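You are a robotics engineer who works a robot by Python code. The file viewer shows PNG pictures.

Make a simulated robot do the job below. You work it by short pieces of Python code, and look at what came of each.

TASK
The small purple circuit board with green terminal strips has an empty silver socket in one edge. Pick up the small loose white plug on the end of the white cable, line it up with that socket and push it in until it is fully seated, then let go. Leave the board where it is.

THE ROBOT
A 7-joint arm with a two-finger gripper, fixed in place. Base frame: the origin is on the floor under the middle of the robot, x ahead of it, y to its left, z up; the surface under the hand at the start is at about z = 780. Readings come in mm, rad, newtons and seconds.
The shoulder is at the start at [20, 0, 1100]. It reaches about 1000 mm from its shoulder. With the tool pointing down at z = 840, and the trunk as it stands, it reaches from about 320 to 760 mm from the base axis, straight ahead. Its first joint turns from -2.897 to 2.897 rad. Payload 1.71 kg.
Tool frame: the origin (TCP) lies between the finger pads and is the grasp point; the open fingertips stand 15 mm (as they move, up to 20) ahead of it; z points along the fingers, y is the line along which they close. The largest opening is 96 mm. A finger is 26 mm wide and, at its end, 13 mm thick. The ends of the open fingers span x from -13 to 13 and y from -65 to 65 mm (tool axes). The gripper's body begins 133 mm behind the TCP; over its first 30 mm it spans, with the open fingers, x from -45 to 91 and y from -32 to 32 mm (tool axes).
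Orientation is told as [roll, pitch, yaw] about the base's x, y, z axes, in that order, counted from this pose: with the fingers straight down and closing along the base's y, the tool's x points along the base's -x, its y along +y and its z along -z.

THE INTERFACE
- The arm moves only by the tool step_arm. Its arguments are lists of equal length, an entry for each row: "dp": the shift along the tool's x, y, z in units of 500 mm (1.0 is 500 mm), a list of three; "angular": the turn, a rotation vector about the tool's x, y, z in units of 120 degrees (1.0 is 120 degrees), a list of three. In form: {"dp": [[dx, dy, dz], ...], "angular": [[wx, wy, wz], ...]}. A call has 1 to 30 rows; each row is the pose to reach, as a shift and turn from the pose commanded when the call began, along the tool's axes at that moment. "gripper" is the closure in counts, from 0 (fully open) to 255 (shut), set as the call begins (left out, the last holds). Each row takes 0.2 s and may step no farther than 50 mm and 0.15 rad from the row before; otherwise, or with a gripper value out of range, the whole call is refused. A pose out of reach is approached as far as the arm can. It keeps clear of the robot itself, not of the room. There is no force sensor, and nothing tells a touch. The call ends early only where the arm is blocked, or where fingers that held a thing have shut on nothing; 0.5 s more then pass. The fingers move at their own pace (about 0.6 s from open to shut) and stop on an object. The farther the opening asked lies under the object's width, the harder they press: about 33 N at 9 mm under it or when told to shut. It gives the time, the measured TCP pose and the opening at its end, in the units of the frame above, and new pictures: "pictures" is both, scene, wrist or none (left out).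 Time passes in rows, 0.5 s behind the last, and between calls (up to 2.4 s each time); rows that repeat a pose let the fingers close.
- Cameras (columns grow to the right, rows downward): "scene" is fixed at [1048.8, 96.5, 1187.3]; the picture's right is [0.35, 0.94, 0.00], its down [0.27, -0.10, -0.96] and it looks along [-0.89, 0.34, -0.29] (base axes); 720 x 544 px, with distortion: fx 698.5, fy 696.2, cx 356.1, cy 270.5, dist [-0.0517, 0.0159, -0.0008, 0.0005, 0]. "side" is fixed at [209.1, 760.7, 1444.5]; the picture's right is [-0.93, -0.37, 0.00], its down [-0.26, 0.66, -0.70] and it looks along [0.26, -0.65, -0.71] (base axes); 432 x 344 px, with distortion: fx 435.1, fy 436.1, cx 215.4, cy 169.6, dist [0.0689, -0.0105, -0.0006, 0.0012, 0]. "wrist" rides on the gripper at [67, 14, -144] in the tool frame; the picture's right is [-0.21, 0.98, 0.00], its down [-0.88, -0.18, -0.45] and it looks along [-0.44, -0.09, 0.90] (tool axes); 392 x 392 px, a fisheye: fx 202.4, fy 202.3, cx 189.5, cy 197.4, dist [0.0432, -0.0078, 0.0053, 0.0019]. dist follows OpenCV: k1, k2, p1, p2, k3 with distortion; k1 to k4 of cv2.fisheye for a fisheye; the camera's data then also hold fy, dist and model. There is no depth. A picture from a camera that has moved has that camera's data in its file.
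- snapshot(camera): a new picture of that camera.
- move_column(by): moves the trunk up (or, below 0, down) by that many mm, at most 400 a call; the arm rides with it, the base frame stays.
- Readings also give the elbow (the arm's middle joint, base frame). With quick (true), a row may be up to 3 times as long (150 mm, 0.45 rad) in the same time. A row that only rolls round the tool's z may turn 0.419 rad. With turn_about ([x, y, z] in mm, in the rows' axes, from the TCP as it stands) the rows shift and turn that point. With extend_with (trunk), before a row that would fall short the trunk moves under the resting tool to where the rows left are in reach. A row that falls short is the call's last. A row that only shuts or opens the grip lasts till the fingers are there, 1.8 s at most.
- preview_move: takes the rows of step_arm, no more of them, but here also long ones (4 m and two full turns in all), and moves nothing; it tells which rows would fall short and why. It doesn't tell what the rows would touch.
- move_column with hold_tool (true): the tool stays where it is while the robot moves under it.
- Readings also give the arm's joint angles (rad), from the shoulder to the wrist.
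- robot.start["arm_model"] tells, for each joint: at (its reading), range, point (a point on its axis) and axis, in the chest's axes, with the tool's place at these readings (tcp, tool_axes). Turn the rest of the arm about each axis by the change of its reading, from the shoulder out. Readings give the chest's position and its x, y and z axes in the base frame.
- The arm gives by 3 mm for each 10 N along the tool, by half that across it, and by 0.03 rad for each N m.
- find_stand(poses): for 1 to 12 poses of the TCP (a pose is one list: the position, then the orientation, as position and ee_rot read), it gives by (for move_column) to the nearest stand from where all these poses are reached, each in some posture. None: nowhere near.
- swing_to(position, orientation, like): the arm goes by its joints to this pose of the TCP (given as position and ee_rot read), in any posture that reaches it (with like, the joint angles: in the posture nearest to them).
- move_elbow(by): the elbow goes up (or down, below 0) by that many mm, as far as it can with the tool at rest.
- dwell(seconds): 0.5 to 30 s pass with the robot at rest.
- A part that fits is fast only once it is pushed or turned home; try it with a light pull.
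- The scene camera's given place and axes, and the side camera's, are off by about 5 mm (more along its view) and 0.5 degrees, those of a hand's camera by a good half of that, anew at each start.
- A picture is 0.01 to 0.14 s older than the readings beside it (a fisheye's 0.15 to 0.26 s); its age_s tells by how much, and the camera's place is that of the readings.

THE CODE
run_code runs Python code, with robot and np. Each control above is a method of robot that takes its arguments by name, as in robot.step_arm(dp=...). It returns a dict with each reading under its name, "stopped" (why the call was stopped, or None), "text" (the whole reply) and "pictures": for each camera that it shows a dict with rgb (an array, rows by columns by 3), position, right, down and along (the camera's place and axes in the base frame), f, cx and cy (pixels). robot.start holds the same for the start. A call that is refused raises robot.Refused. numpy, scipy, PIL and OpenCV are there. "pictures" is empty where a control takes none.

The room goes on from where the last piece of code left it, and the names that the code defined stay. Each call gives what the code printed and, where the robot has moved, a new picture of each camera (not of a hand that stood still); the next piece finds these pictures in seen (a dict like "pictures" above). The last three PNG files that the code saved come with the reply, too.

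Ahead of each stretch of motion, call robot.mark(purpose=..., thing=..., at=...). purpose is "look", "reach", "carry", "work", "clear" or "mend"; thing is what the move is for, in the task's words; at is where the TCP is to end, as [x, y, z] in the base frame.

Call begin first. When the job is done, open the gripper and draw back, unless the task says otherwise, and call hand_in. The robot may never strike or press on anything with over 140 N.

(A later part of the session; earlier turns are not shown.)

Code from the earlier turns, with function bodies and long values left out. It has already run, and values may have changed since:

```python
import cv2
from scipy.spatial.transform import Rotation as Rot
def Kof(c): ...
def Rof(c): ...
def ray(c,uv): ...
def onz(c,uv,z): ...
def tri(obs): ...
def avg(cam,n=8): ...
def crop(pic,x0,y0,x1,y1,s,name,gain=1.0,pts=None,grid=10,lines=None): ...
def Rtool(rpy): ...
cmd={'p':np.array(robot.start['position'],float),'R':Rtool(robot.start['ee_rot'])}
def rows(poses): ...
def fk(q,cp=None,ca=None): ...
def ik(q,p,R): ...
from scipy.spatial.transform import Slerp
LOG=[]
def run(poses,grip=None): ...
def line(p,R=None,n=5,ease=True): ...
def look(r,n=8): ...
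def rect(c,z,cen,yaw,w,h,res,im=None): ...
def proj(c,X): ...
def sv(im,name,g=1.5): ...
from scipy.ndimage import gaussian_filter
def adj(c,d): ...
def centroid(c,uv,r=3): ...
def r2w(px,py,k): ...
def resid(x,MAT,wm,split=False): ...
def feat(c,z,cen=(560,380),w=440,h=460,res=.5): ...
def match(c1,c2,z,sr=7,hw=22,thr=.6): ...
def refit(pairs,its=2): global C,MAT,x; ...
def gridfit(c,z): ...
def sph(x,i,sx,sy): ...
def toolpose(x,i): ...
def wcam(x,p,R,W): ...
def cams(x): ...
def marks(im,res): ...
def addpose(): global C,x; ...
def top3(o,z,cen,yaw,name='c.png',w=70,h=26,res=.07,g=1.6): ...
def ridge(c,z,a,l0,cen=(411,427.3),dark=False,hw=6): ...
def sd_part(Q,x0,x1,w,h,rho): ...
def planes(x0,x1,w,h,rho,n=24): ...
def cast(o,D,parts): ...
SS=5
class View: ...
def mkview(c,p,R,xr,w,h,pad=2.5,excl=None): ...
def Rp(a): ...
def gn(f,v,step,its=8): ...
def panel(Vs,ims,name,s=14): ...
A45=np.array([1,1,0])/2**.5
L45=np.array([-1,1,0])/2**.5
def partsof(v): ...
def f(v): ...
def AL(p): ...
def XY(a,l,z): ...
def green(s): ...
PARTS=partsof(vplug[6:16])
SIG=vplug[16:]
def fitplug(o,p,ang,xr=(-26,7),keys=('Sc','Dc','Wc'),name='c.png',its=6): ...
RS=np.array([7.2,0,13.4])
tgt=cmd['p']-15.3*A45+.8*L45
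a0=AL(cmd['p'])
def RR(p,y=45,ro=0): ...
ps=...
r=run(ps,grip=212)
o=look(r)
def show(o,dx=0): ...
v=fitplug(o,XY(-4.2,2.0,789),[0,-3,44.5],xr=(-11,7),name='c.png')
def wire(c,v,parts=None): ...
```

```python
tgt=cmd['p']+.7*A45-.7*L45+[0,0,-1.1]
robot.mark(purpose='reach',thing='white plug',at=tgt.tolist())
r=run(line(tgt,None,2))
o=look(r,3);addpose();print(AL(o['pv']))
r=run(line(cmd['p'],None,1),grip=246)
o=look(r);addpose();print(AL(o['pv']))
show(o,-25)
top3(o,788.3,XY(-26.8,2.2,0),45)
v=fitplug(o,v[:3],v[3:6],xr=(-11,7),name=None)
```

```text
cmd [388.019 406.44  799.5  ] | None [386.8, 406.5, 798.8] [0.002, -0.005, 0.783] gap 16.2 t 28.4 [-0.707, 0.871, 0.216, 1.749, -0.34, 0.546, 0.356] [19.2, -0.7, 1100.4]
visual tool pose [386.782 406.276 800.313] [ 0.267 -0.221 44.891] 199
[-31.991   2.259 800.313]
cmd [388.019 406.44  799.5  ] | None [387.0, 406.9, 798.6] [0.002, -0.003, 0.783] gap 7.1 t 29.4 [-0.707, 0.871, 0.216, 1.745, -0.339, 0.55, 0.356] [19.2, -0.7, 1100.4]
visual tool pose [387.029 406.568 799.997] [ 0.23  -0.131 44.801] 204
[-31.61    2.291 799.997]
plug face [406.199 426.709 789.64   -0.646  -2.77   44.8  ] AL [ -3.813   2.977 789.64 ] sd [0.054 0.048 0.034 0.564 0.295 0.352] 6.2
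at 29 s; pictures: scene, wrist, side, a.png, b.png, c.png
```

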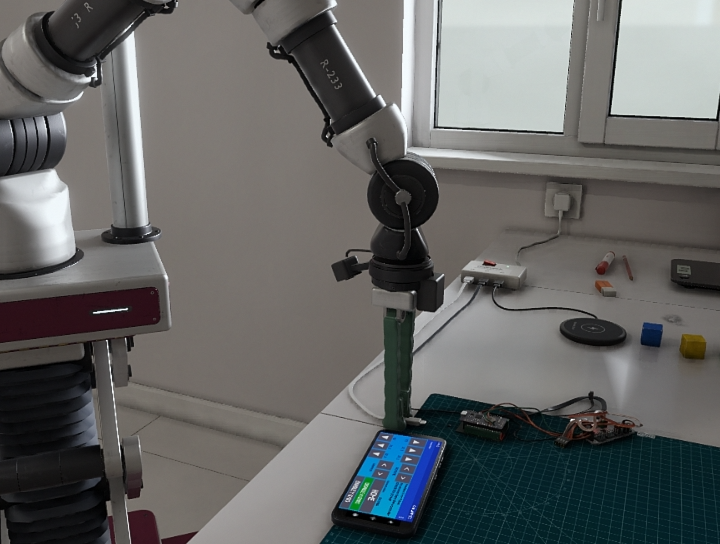

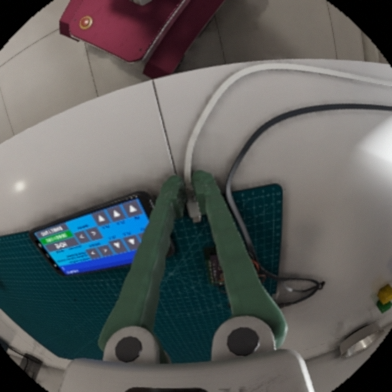

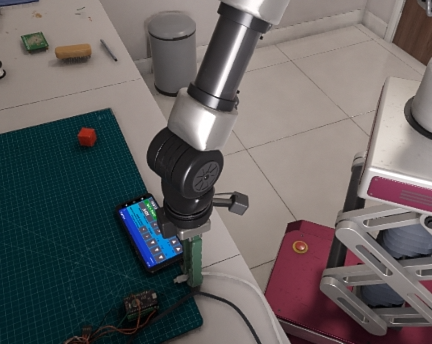

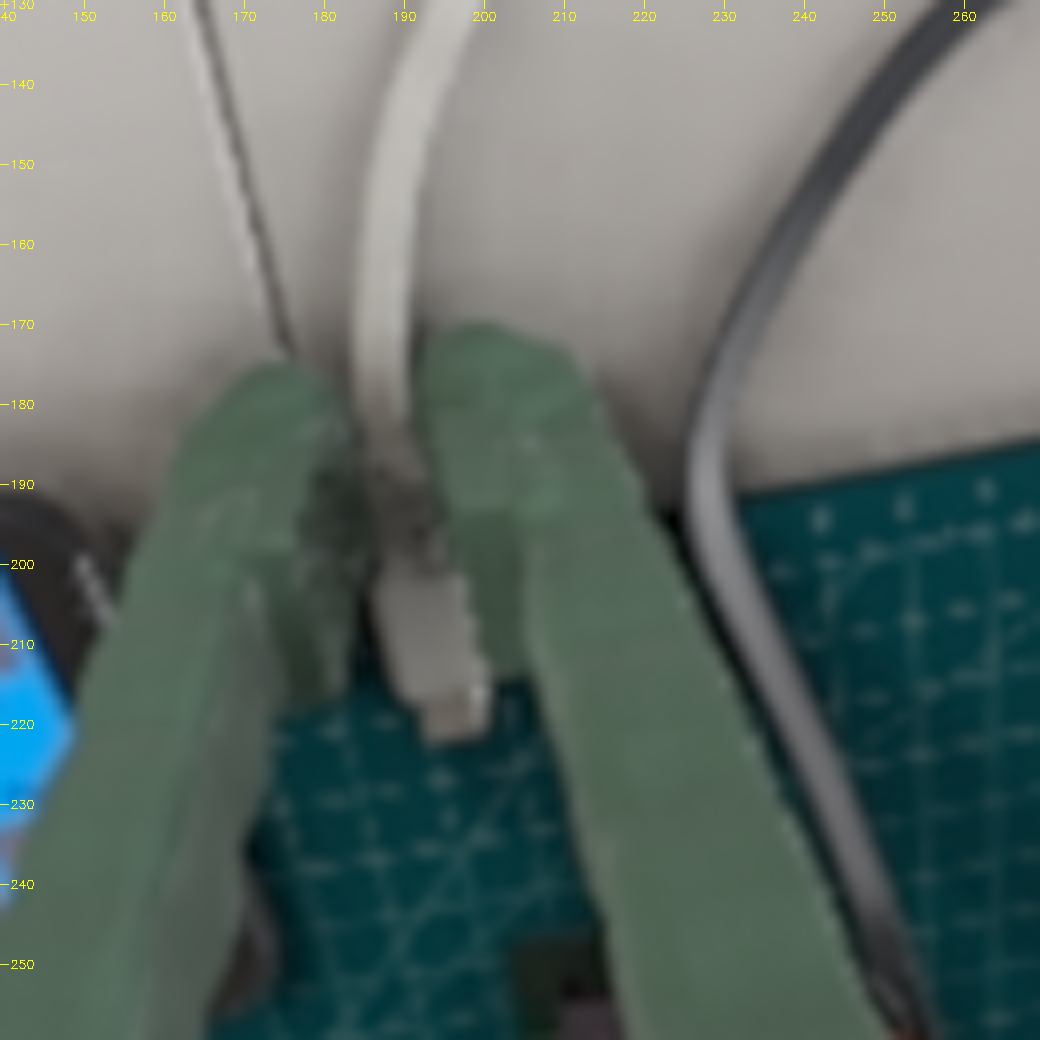

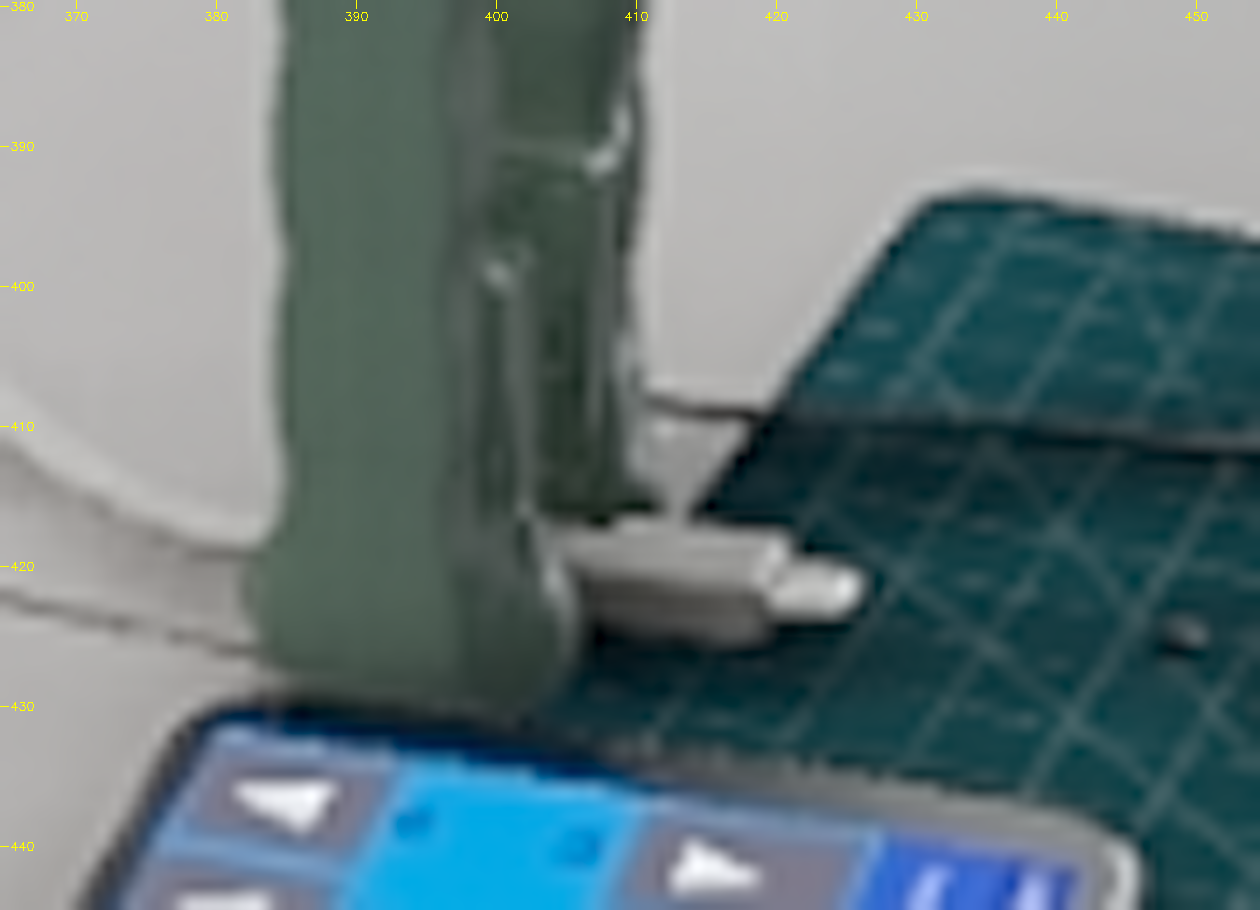

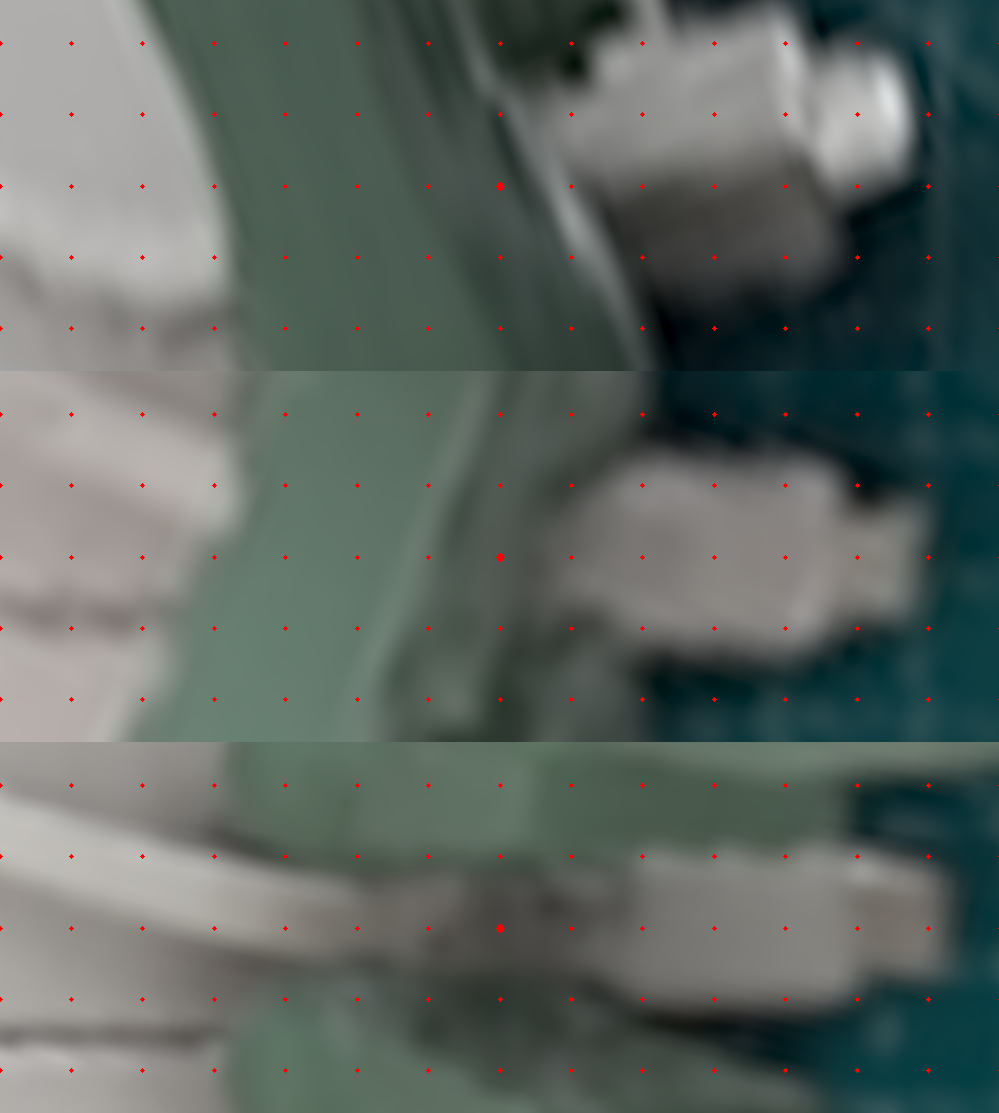

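```python
vheld=v;oG=o
def planes(x0,x1,w,h,rho,oy=0,oz=0,n=24):
    t=np.arange(n)*2*np.pi/n;N=np.c_[0*t,np.cos(t),np.sin(t)]
    d=np.abs(N[:,1])*(w/2-rho)+np.abs(N[:,2])*(h/2-rho)+rho+N@[0,oy,oz]
    return np.vstack([N,[1,0,0],[-1,0,0]]),np.r_[d,x1,-x0]
def sparts(v): return [(0,v[0],v[1],v[2],min(v[3],v[2]/2)),(v[4],52,v[5],1.2,0.1,v[6],-v[2]/2-.6)]
def fitsock(cs,v0,name='a.png'):
    Vs=[mkview(c,v0[:3],Rp([0,0,v0[3]]),(0,7),9,3.2,pad=2.5,excl=green if c['model']=='fisheye' else None) for c in cs]
    f=lambda v:np.concatenate([V.res(v[:3],Rp([0,0,v[3]]),sparts(v[4:]),SIG[min(i,2)]) for i,V in enumerate(Vs)]+[(v[3:]-v0[3:])/[.3,.5,.5,.3,.3,.5,.5,.5]*15])
    v,sd,e=gn(f,v0,[.15]*3+[1]+[.15]*7,8);print('sock',v,'sd',sd[:4],e)
    panel(Vs,[V.res(v[:3],Rp([0,0,v[3]]),sparts(v[4:]),SIG[min(i,2)],True) for i,V in enumerate(Vs)],name,16)
    return v
v0=np.r_[421.5,468.8,801,41,7,9,3.2,1.3,1,27,0]
vs0=fitsock([C['S'],C['D']],v0,'b.png')
v0[:2]+=.7
vs=fitsock([o['Sc'],o['Dc'],LOG[-3]['Wc']],v0)
top3(LOG[-3],800,(442,481),41,w=80,h=40,res=.1)
```

```text
sock [421.641 469.957 800.949  41.044   5.965   9.59    3.142   0.991   1.111  27.005  -0.008] sd [0.07  0.061 0.059 0.189] 5.100113270096793
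sock [422.661 470.238 801.144  41.077   6.01    9.042   3.268   0.972   0.979  26.95   -0.074] sd [0.073 0.062 0.061 0.19 ] 5.0353046483326915
at 29 s; pictures: b.png, a.png, c.png
```

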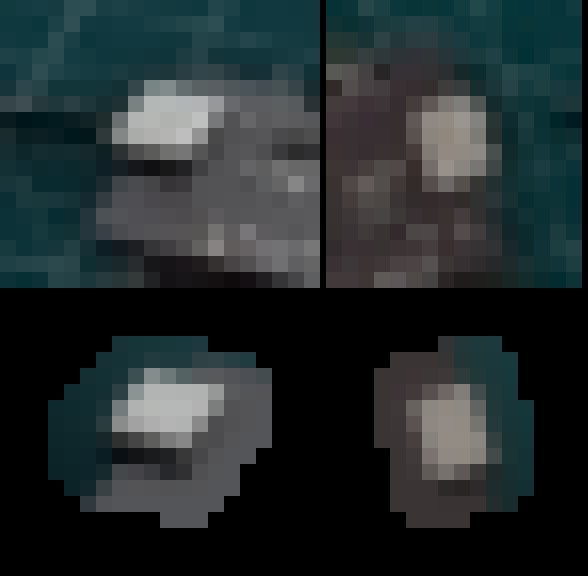

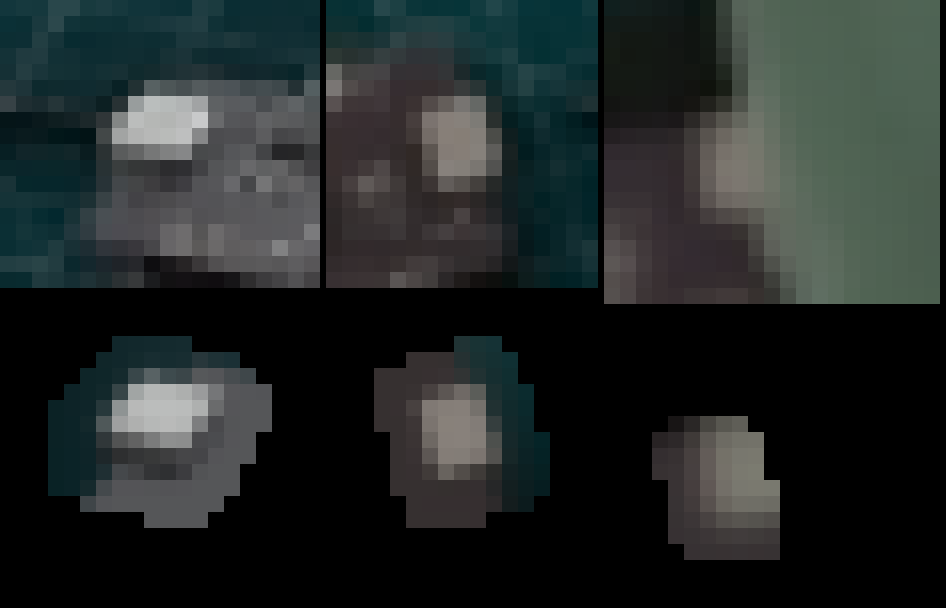

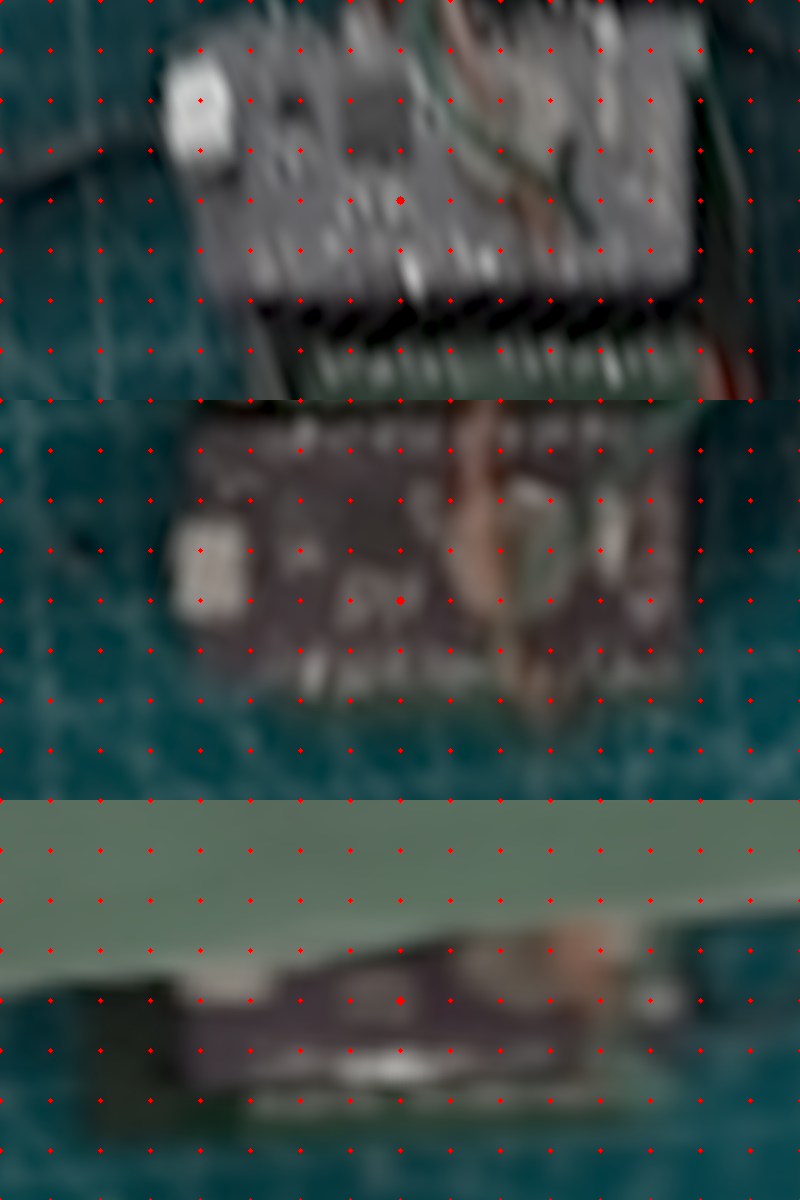

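```python
def inhand(o,v): return o['Rv'].T@(v[:3]-o['pv']),o['Rv'].T@Rp(v[3:6])
vh=vheld.copy();vh[3:6]=[0,-3.5,44.8]
tp,tR=inhand(oG,vh);print(tp)
mouth=np.array([422.6,470.2,801.1]);syaw=42.
def goal(stand,dl=0,dz=0):
    Rs=Rp([0,0,syaw]);R=Rs@tR.T
    return mouth+Rs@[-6.8-stand,dl,dz]-R@tp,R
pg,Rg=goal(7);print(pg,AL(pg))
robot.mark(purpose='carry',thing='white plug',at=pg.tolist())
P0=cmd['p'].copy();P1=P0+[0,0,20]-A45*1;P2=pg-Rp([0,0,syaw])[:,0]*14+[0,0,2]
sl=Slerp([0,1],Rot.from_matrix([cmd['R'],Rg]));ps=[]
for t in np.linspace(0,1,13)[1:]:
    t=min(1,t*t*(3-2*t));ps.append(((1-t)**3*P0+3*(1-t)**2*t*P1+3*(1-t)*t*t*P2+t**3*pg,sl(t).as_matrix()))
r=run(ps)
o=look(r);addpose();print(AL(o['pv']))
def pred(o): return o['pv']+o['Rv']@tp,Rot.from_matrix(o['Rv']@tR).as_euler('xyz',degrees=True)
print(pred(o))
show(o,10)
top3(o,801.1,mouth,syaw)
```

```text
[-27.771   0.742  10.423]
[392.722 442.243 813.134] [ -2.358  23.491 813.134]
cmd [392.722 442.243 813.134] | None [392.1, 440.6, 812.8] [0.005, 0.054, 0.731] gap 7.1 t 32.1 [-0.731, 0.922, 0.243, 1.567, -0.286, 0.73, 0.372] [19.3, -0.5, 1100.4]
visual tool pose [392.395 441.649 813.918] [ 0.486  3.068 41.973] 236
[ -3.009  23.302 813.918]
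(array([412.042, 460.439, 802.03 ]), array([ 0.256, -0.302, 41.957]))
at 32 s; pictures: scene, wrist, side, a.png, b.png, c.png
```

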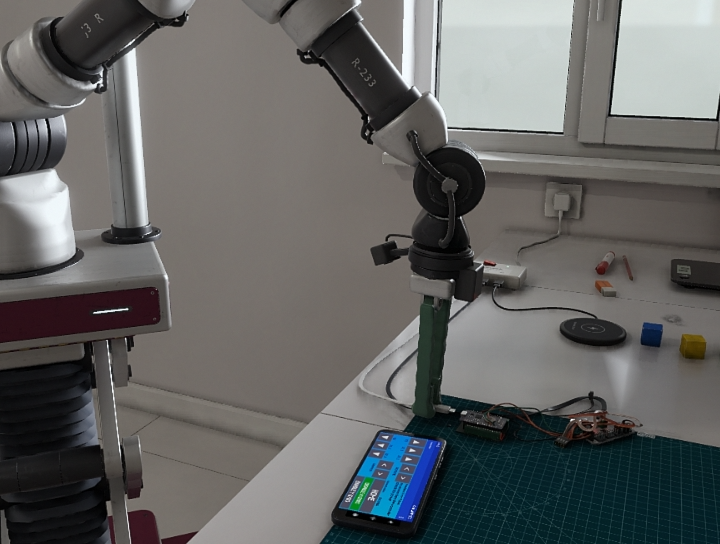

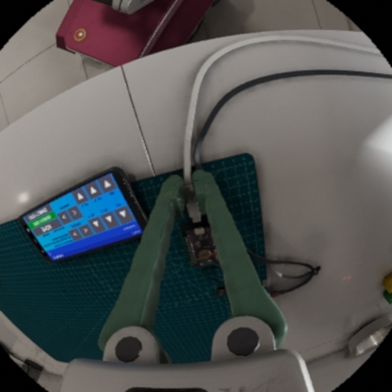

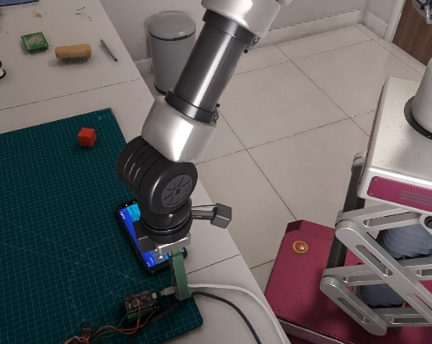

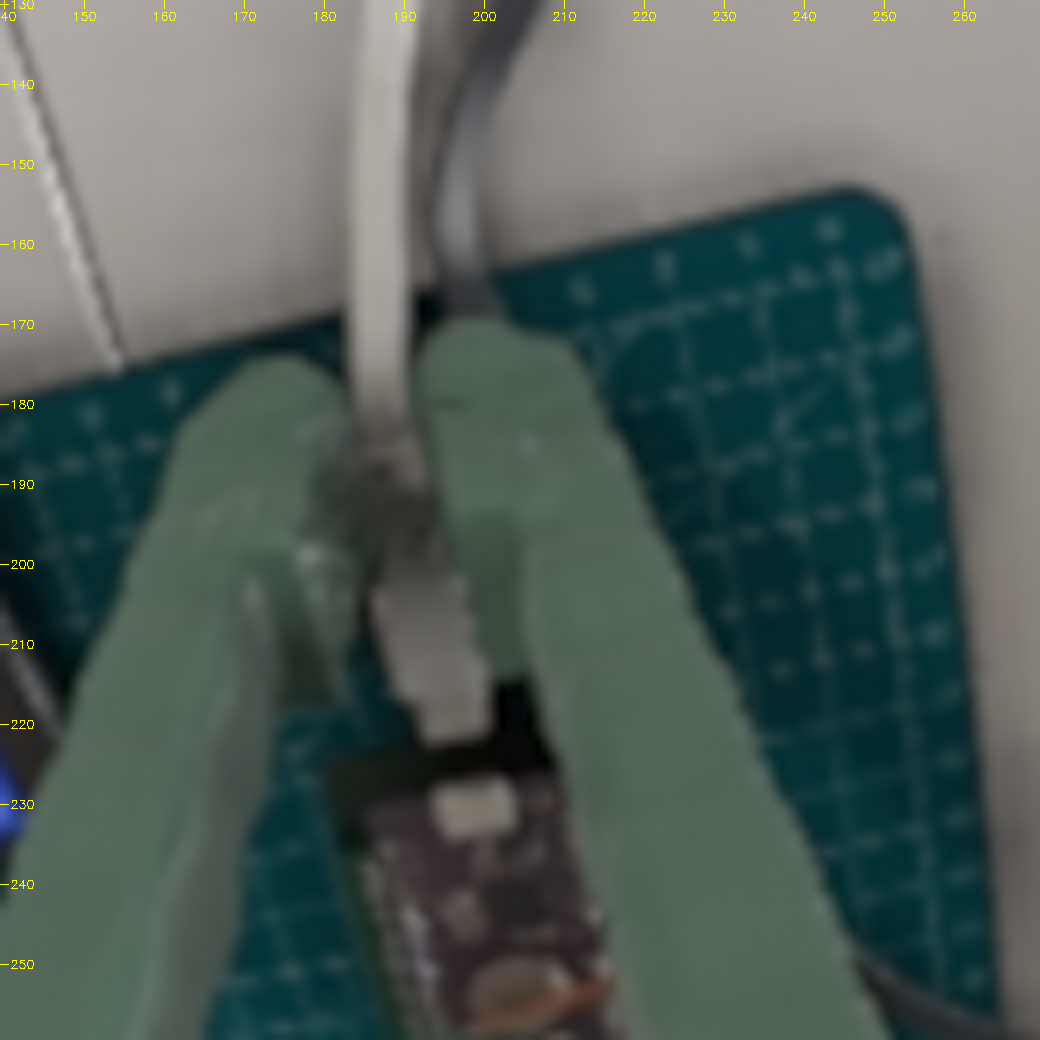

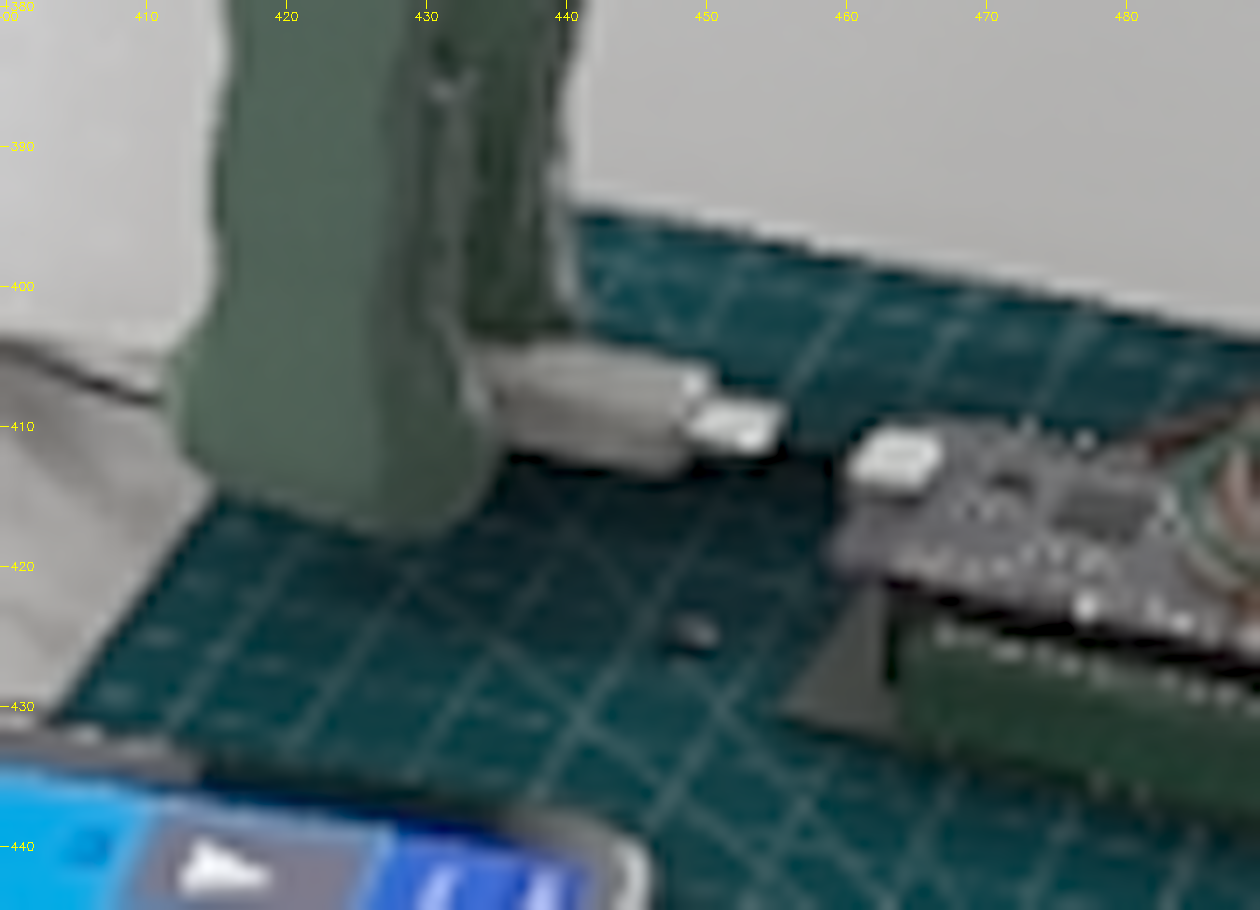

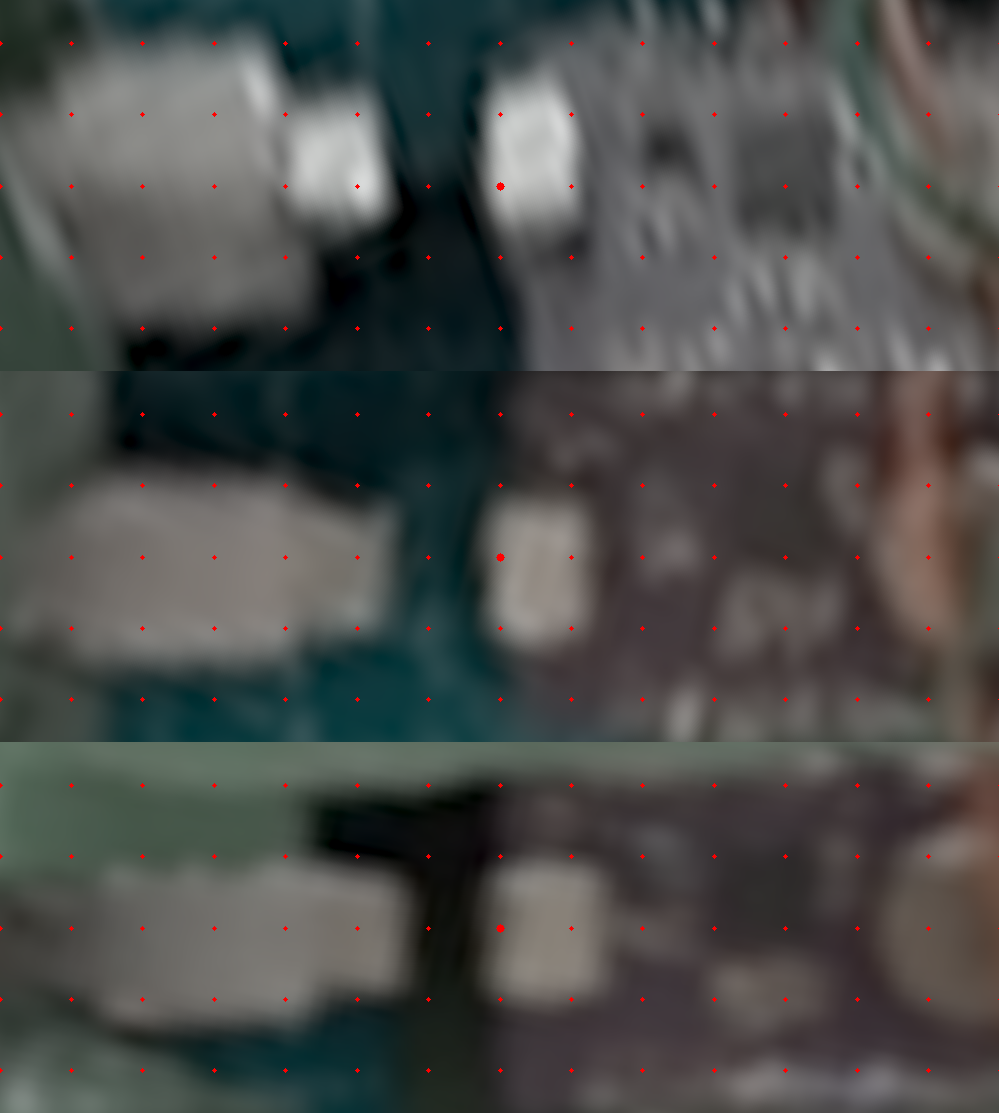

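```python
oA=o
v=fitplug(o,*pred(o),xr=(-11,7),name='c.png');print(inhand(o,v)[0])
vs=fitsock([o['Sc'],o['Dc'],o['Wc']],np.r_[mouth,42,6.3,9,3.1,1.2,.7,27,0],'a.png')
Rs=Rp([0,0,syaw])
print('tip rel',Rs.T@(v[:3]+Rp(v[3:6])@[6.8,0,0]-vs[:3]),'sock rel',Rs.T@(vs[:3]-mouth))
def edge(c,z,a,l0,ch,hw=3,sign=1,da=2):
    ls=np.arange(l0-hw,l0+hw,.05);vs_=[]
    g=(c['rgb']@np.array(ch,float)).astype(np.float32)
    for d in np.linspace(-da,da,9):
        uv=proj(c,np.r_[mouth[:2],z]+(a+d)*Rs[:,0]+ls[:,None]*Rs[:,1])
        vs_.append(map_coordinates(g,uv[:,::-1].T,order=3))
    v=np.gradient(np.mean(vs_,0))*sign;w=(v-v.max()*.5).clip(0);return (w*ls).sum()/w.sum()
from scipy.ndimage import map_coordinates
aa=np.arange(8,48,4)
for c,l0,ch,sg,hw in [(o['Sc'],-15.5,[1,0,0],1,3),(o['Dc'],15,[1,0,0],-1,2.5),(o['Wc'],-13.5,[1,-1.7,1],1,2.5),(LOG[-4]['Wc'],-13.5,[1,-1.7,1],1,2.5),(o['Wc'],-19,[0,0,1],-1,2.5),(LOG[-4]['Wc'],-18,[0,0,1],-1,2.5)]:
    e=np.array([edge(c,800,a,l0,ch,hw,sg) for a in aa]);print(e,syaw+np.degrees(np.polyfit(aa,e,1)[0]))
sv(marks(rect(o['Wc'],800,mouth+10*Rs[:,0],np.radians(syaw),120,50,.08)[0],.08),'b.png',1.8)
```

```text
plug face [412.369 460.348 801.568   0.376   0.786  42.895] AL [ 24.336  22.4   801.568] sd [0.041 0.039 0.029 0.493 0.234 0.273] 5.0
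[-27.977   0.451  10.873]
sock [422.751 470.11  801.17   42.022   5.937   9.325   3.181   0.984   1.009  27.108   0.057] sd [0.068 0.056 0.056 0.174] 4.718143729873497
tip rel [-7.449 -0.201  0.305] sock rel [ 0.052 -0.168  0.07 ]
[-13.647 -13.901 -14.326 -13.727 -13.834 -13.373 -13.316 -13.353 -13.539 -13.475] 42.924227744372494
[12.988 13.056 13.067 13.423 13.638 13.298 13.089 13.03  13.114 13.516] 42.31540423852575
[-13.787 -15.442 -13.86  -13.497 -14.118 -13.426 -13.833 -14.152 -14.963 -14.398] 41.660293924380305
[-13.221 -13.138 -13.366 -12.889 -12.845 -13.616 -14.928 -14.941 -15.473 -13.148] 39.35573417458947
[-18.183 -18.232 -18.111 -17.814 -19.054 -18.216 -17.958 -18.472 -19.478 -18.582] 40.809684069807794
[-18.822 -19.643 -19.111 -19.329 -18.702 -19.086 -18.555 -18.431 -18.246 -18.223] 43.78003503312101
at 32 s; pictures: c.png, a.png, b.png
```

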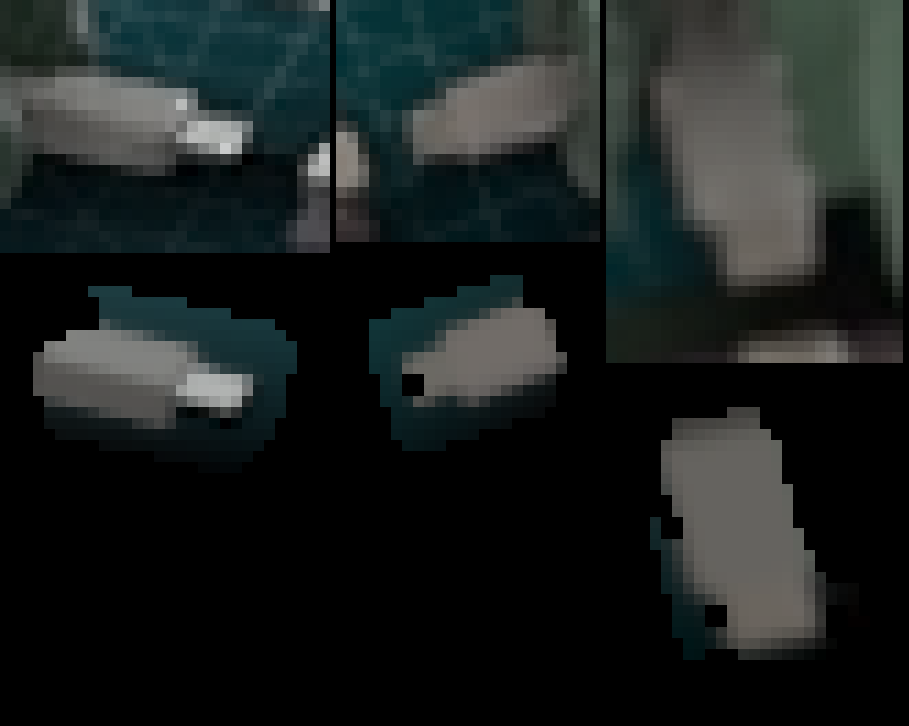

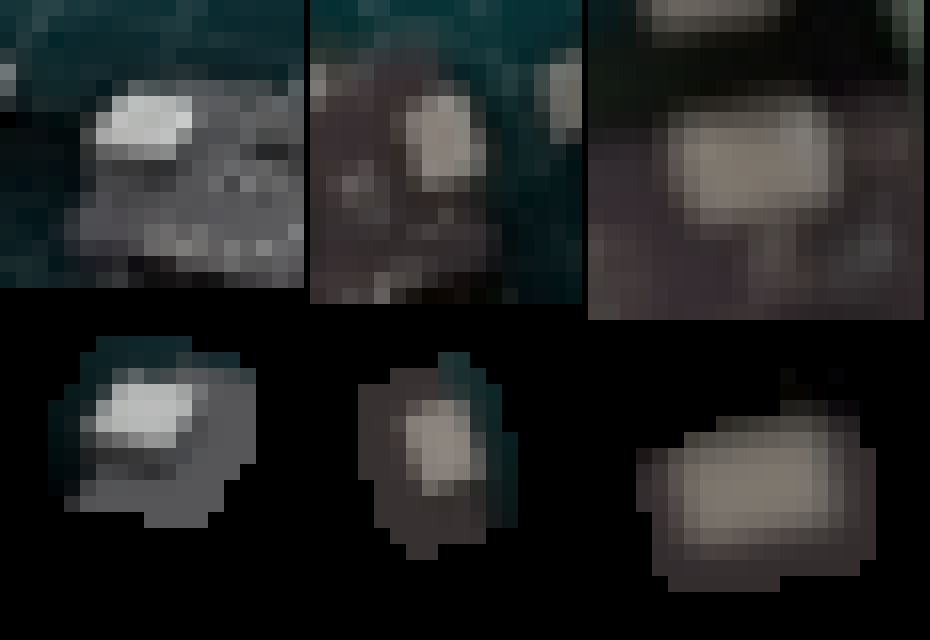

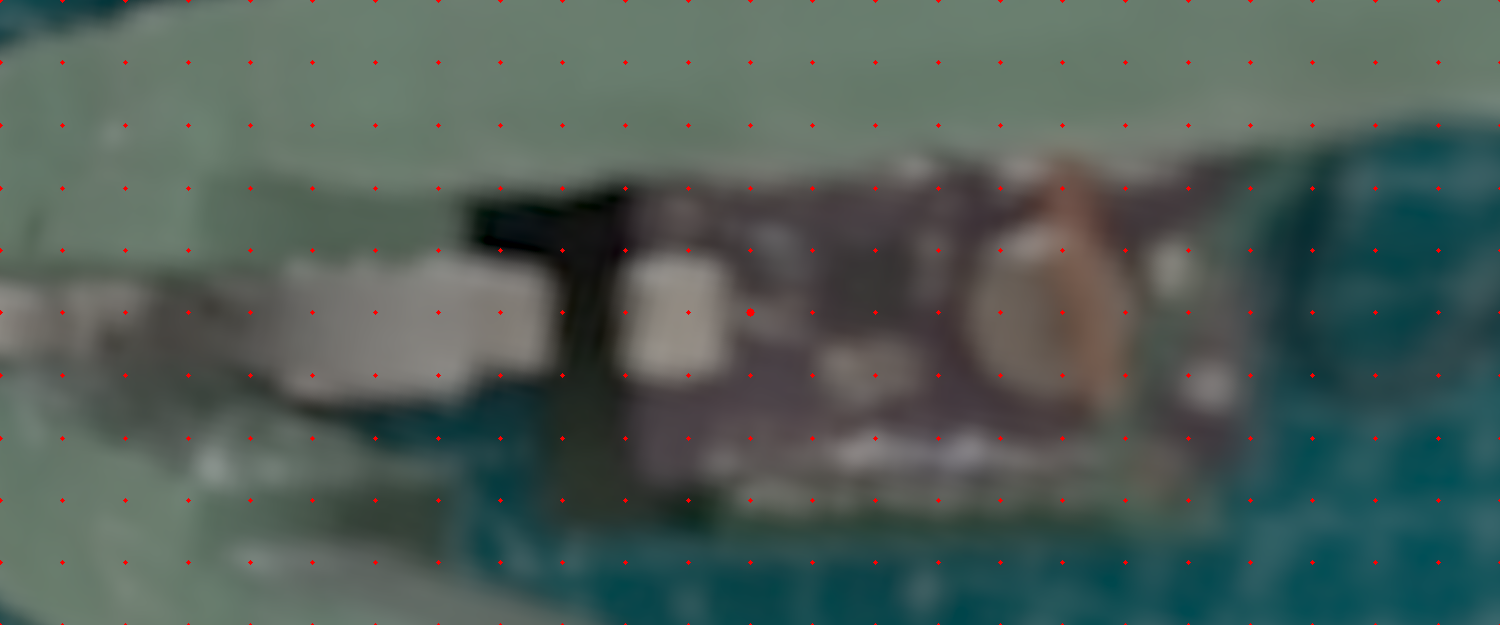

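```python
def green(s):
    im=s.c['rgb'];m=(im[...,1]>im[...,0]*1.10)&(im[...,1]>im[...,2]*1.04)&(im[...,0]>.55*im[...,1])
    m=cv2.morphologyEx(m.astype(np.uint8),cv2.MORPH_OPEN,np.ones((3,3)));m=cv2.dilate(m,np.ones((3,3)))
    x0,y0,x1,y1=s.box;return m[y0:y1,x0:x1].ravel()>0
mouth=vs[:3].copy();syaw=42.3;Rs=Rp([0,0,syaw])
tp=(inhand(oA,v)[0]*2+tp)/3
SP=sparts(vs[4:])
class View2(View):
    def res2(s,v,w,sig,ret=False):
        T=np.full(len(s.D),1e9);ID=np.full(len(s.D),-1);NN=np.zeros((len(s.D),3));k=0
        for p,R,parts in ((v[:3],Rp(v[3:6]),PARTS),(w[:3],Rp(w[3:6]),SP)):
            o_=R.T@(s.c['position']-p);D=s.D@R
            for pp in parts:
                N,d=planes(*pp,n=16);den=D@N.T;t=(d-N@o_)/np.where(np.abs(den)<1e-9,1e-9,den)
                te=np.where(den<0,t,-1e9);j=te.argmax(1);t0=te.max(1);t1=np.where(den>=0,t,1e9).min(1)
                m=(t0<t1)&(t0<T);T[m]=t0[m];ID[m]=k;NN[m]=N[j[m]];k+=1
        B=[(ID<0)*1.]
        for i in range(k):
            m=(ID==i)*1.;B+=[m,m*(NN[:,2]-1)*.5,m*NN[:,1]*.3,m*NN[:,0]*.3]
        B=np.array(B,np.float32).reshape(-1,s.h,SS,s.w,SS).mean((2,4))
        B=gaussian_filter(B,(0,sig,sig),mode='nearest',truncate=6).reshape(len(B),-1).T
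        u=(s.uv-s.uv.mean(0))/20;B=np.c_[B,B[:,:1]*u,B[:,5:6]*u]
        Y=s.im.reshape(-1,3);A=B[s.m];co=np.linalg.solve(A.T@A+.01*np.eye(B.shape[1]),A.T@Y[s.m])
        if ret: return ((B@co)*s.m[:,None]).reshape(s.im.shape)
        return ((A@co-Y[s.m])*[1,.5,.5]).ravel()
def fitboth(o,v0,w0,name='c.png',keys=('Sc','Dc','Wc')):
    L=Rs[:,0]@(w0[:3]-v0[:3])
    Vs=[mkview(o[k],v0[:3],Rp(v0[3:6]),(-11,L+6),10.5,5,excl=green) for k in keys]
    for V in Vs: V.__class__=View2
    sg=[SIG['SDW'.index(k[0])] for k in keys]
    f=lambda u:np.concatenate([V.res2(u[:6],np.r_[u[6:9],w0[3:6]],s) for V,s in zip(Vs,sg)])
    u,sd,e=gn(f,np.r_[v0,w0[:3]],[.15]*3+[2,.7,.7]+[.15]*3,6)
    print('plug',u[:6],'in hand',inhand(o,u)[0],'\nsock moved',Rs.T@(u[6:9]-mouth),'tip rel',Rs.T@(u[:3]+Rp(u[3:6])@[6.8,0,0]-u[6:9]),'face rel',Rs.T@(u[:3]-u[6:9]),round(e,1))
    if name: panel(Vs,[V.res2(u[:6],np.r_[u[6:9],w0[3:6]],s,True) for V,s in zip(Vs,sg)],name,11)
    return u
def zoom(o,name='a.png'):
    T=[]
    for k,b,s in (('S',(425,395,485,430),14),('D',(140,277,188,305),17.5),('W',(165,200,225,235),14)):
        T.append(cv2.resize(o[k]['rgb'][b[1]:b[3],b[0]:b[2]].astype(np.float32),(840,490),interpolation=cv2.INTER_CUBIC))
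    sv(np.vstack(T),name,1.6)
def status(o,w=None):
    p,a=pred(o);print('by hand: tip rel',Rs.T@(p+Rp(a)@[6.8,0,0]-mouth),'vis-cmd',Rs.T@(o['pv']-cmd['p']))
    u=fitboth(o,np.r_[p,a],np.r_[mouth if w is None else w,0,0,syaw],name=None);zoom(o);top3(o,801.15,mouth,syaw,name='b.png');return u
tgt=cmd['p']+Rs@[6.3,.2,-.35]
robot.mark(purpose='carry',thing='white plug',at=tgt.tolist())
r=run(line(tgt,None,4))
o=look(r);addpose();u=status(o)
```

```text
cmd [397.247 446.631 812.784] | None [397.1, 446.6, 812.4] [0.005, 0.052, 0.732] gap 7.1 t 33.1 [-0.731, 0.934, 0.243, 1.539, -0.284, 0.745, 0.367] [19.3, -0.5, 1100.4]
visual tool pose [396.123 445.455 812.513] [ 0.502  3.039 41.985] 234
by hand: tip rel [-2.185  0.138 -0.8  ] vis-cmd [-1.624 -0.113 -0.272]
plug [415.942 464.476 801.295   1.356  -0.993  42.49 ] in hand [-28.012   0.796   9.754] 
sock moved [ 0.063 -0.035 -0.04 ] tip rel [-2.092  0.474  0.282] face rel [-8.891  0.452  0.165] 5.6
at 33 s; pictures: scene, wrist, side, a.png, b.png
```

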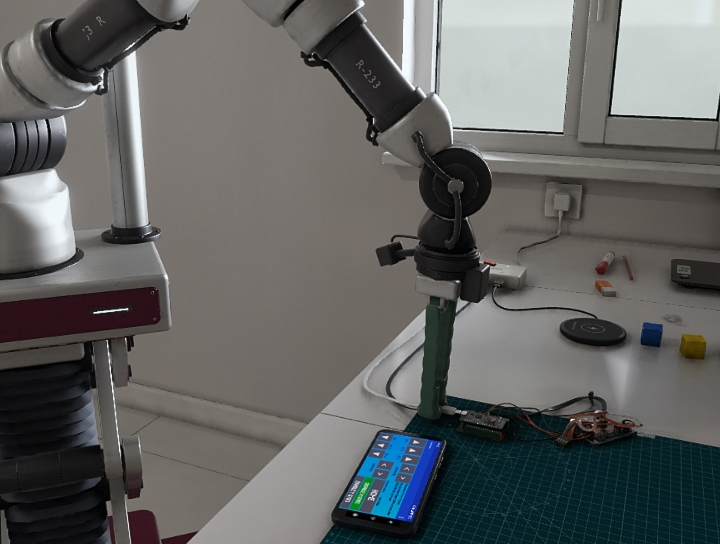

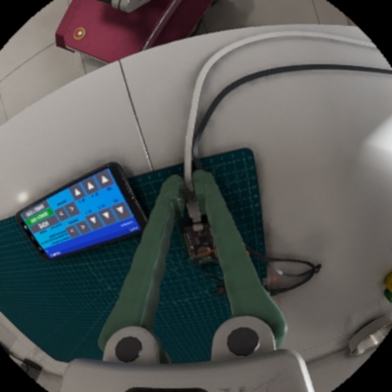

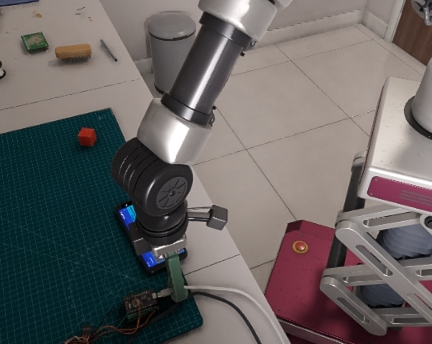

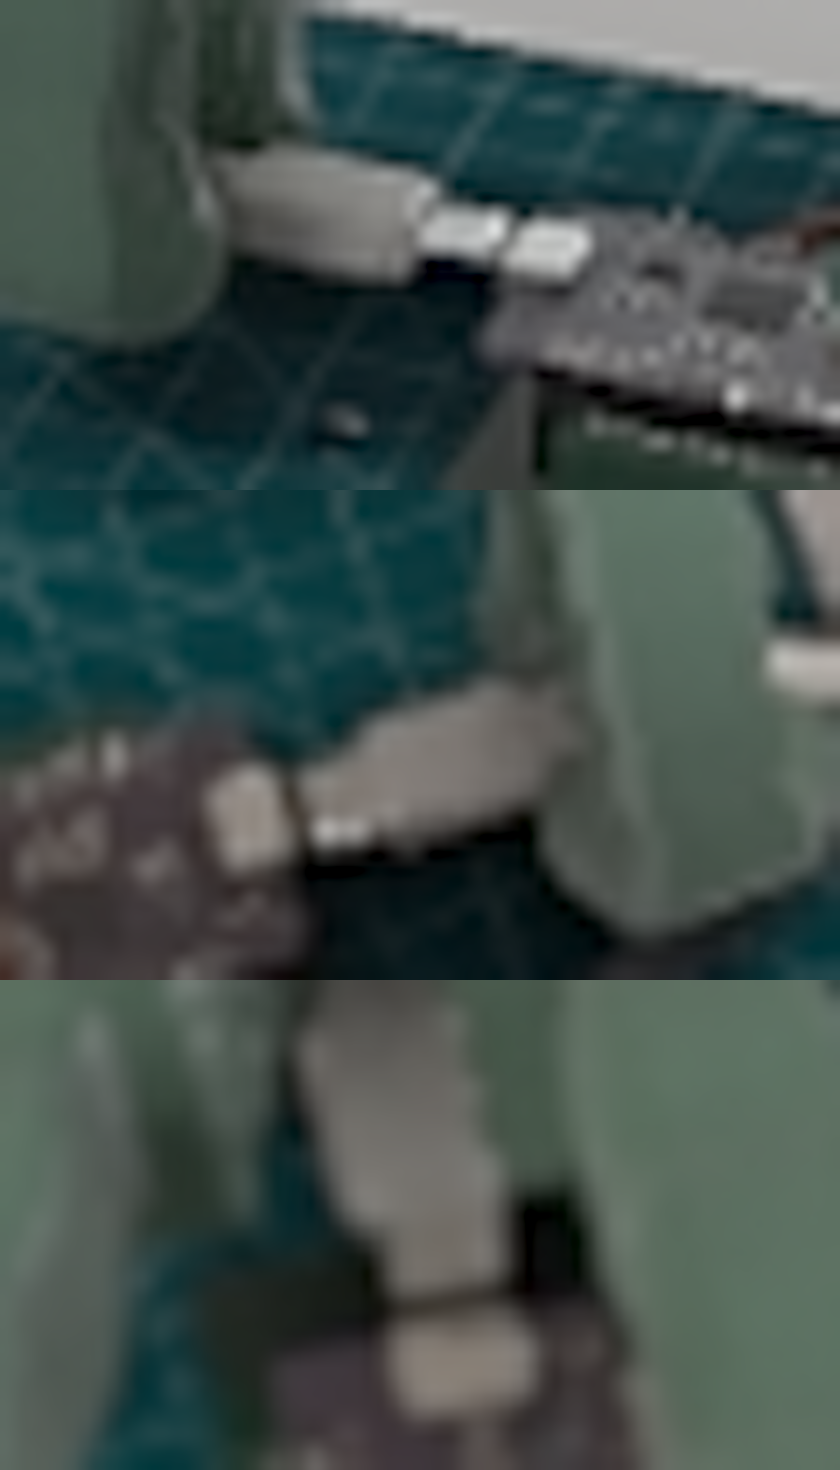

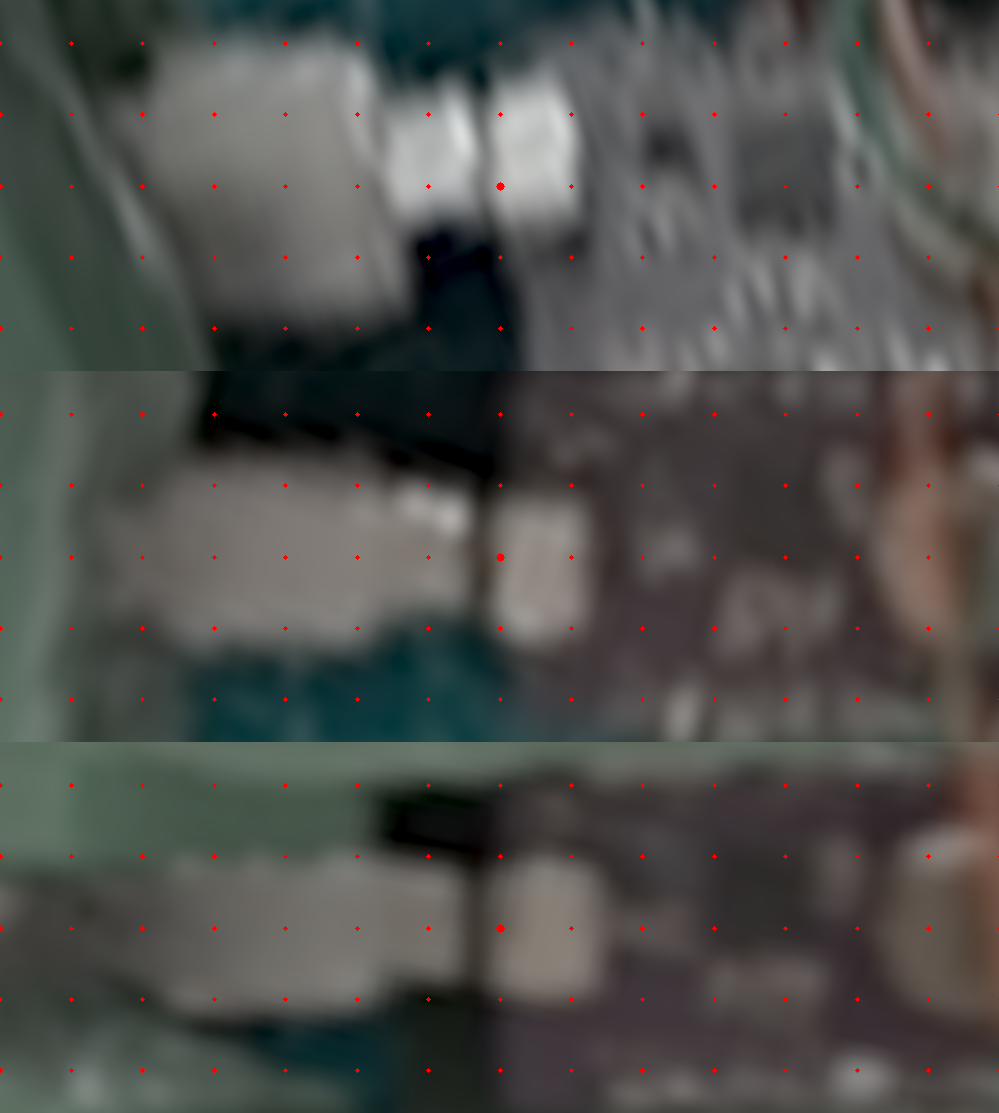

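```python
oB=o
o=look(r);addpose();u=status(o)
def shift(o1,o2,k,box):
    x0,y0,x1,y1=box;a=o1[k]['rgb'].mean(2).astype(np.float32);b=o2[k]['rgb'].mean(2).astype(np.float32)
    R=cv2.matchTemplate(b[y0-14:y1+14,x0-14:x1+14],a[y0:y1,x0:x1],cv2.TM_CCOEFF_NORMED);i,j=np.unravel_index(R.argmax(),R.shape)
    return np.array([j-14+.5*(R[i,j-1]-R[i,j+1])/(R[i,j-1]-2*R[i,j]+R[i,j+1]),i-14+.5*(R[i-1,j]-R[i+1,j])/(R[i-1,j]-2*R[i,j]+R[i+1,j])])
for b in [(368,235,402,268),(405,240,450,300)]: print(shift(oA,o,'S',b))
q=lambda o:o['pv']+o['Rv']@[0,0,-140]
print(proj(C['S'],q(o))-proj(C['S'],q(oA)),proj(C['S'],q(oA)+Rs@[5.4,.5,-.3])-proj(C['S'],q(oA)))
print(shift(oA,o,'W',(186,208,202,222)))
```

```text
visual tool pose [396.09  445.486 812.514] [ 0.496  3.037 41.977] 235
by hand: tip rel [-2.187  0.177 -0.798] vis-cmd [-1.627 -0.069 -0.27 ]
plug [415.945 464.639 801.204   1.911  -1.296  43.4  ] in hand [-28.131   0.874   9.841] 
sock moved [ 0.076 -0.014 -0.048] tip rel [-1.995  0.679  0.237] face rel [-8.792  0.548  0.083] 5.6
[5.288 0.934]
[5.916 0.943]
[[4.616 1.822]] [[4.852 0.836]]
[-0.109 -0.044]
at 33 s; pictures: a.png, b.png
```

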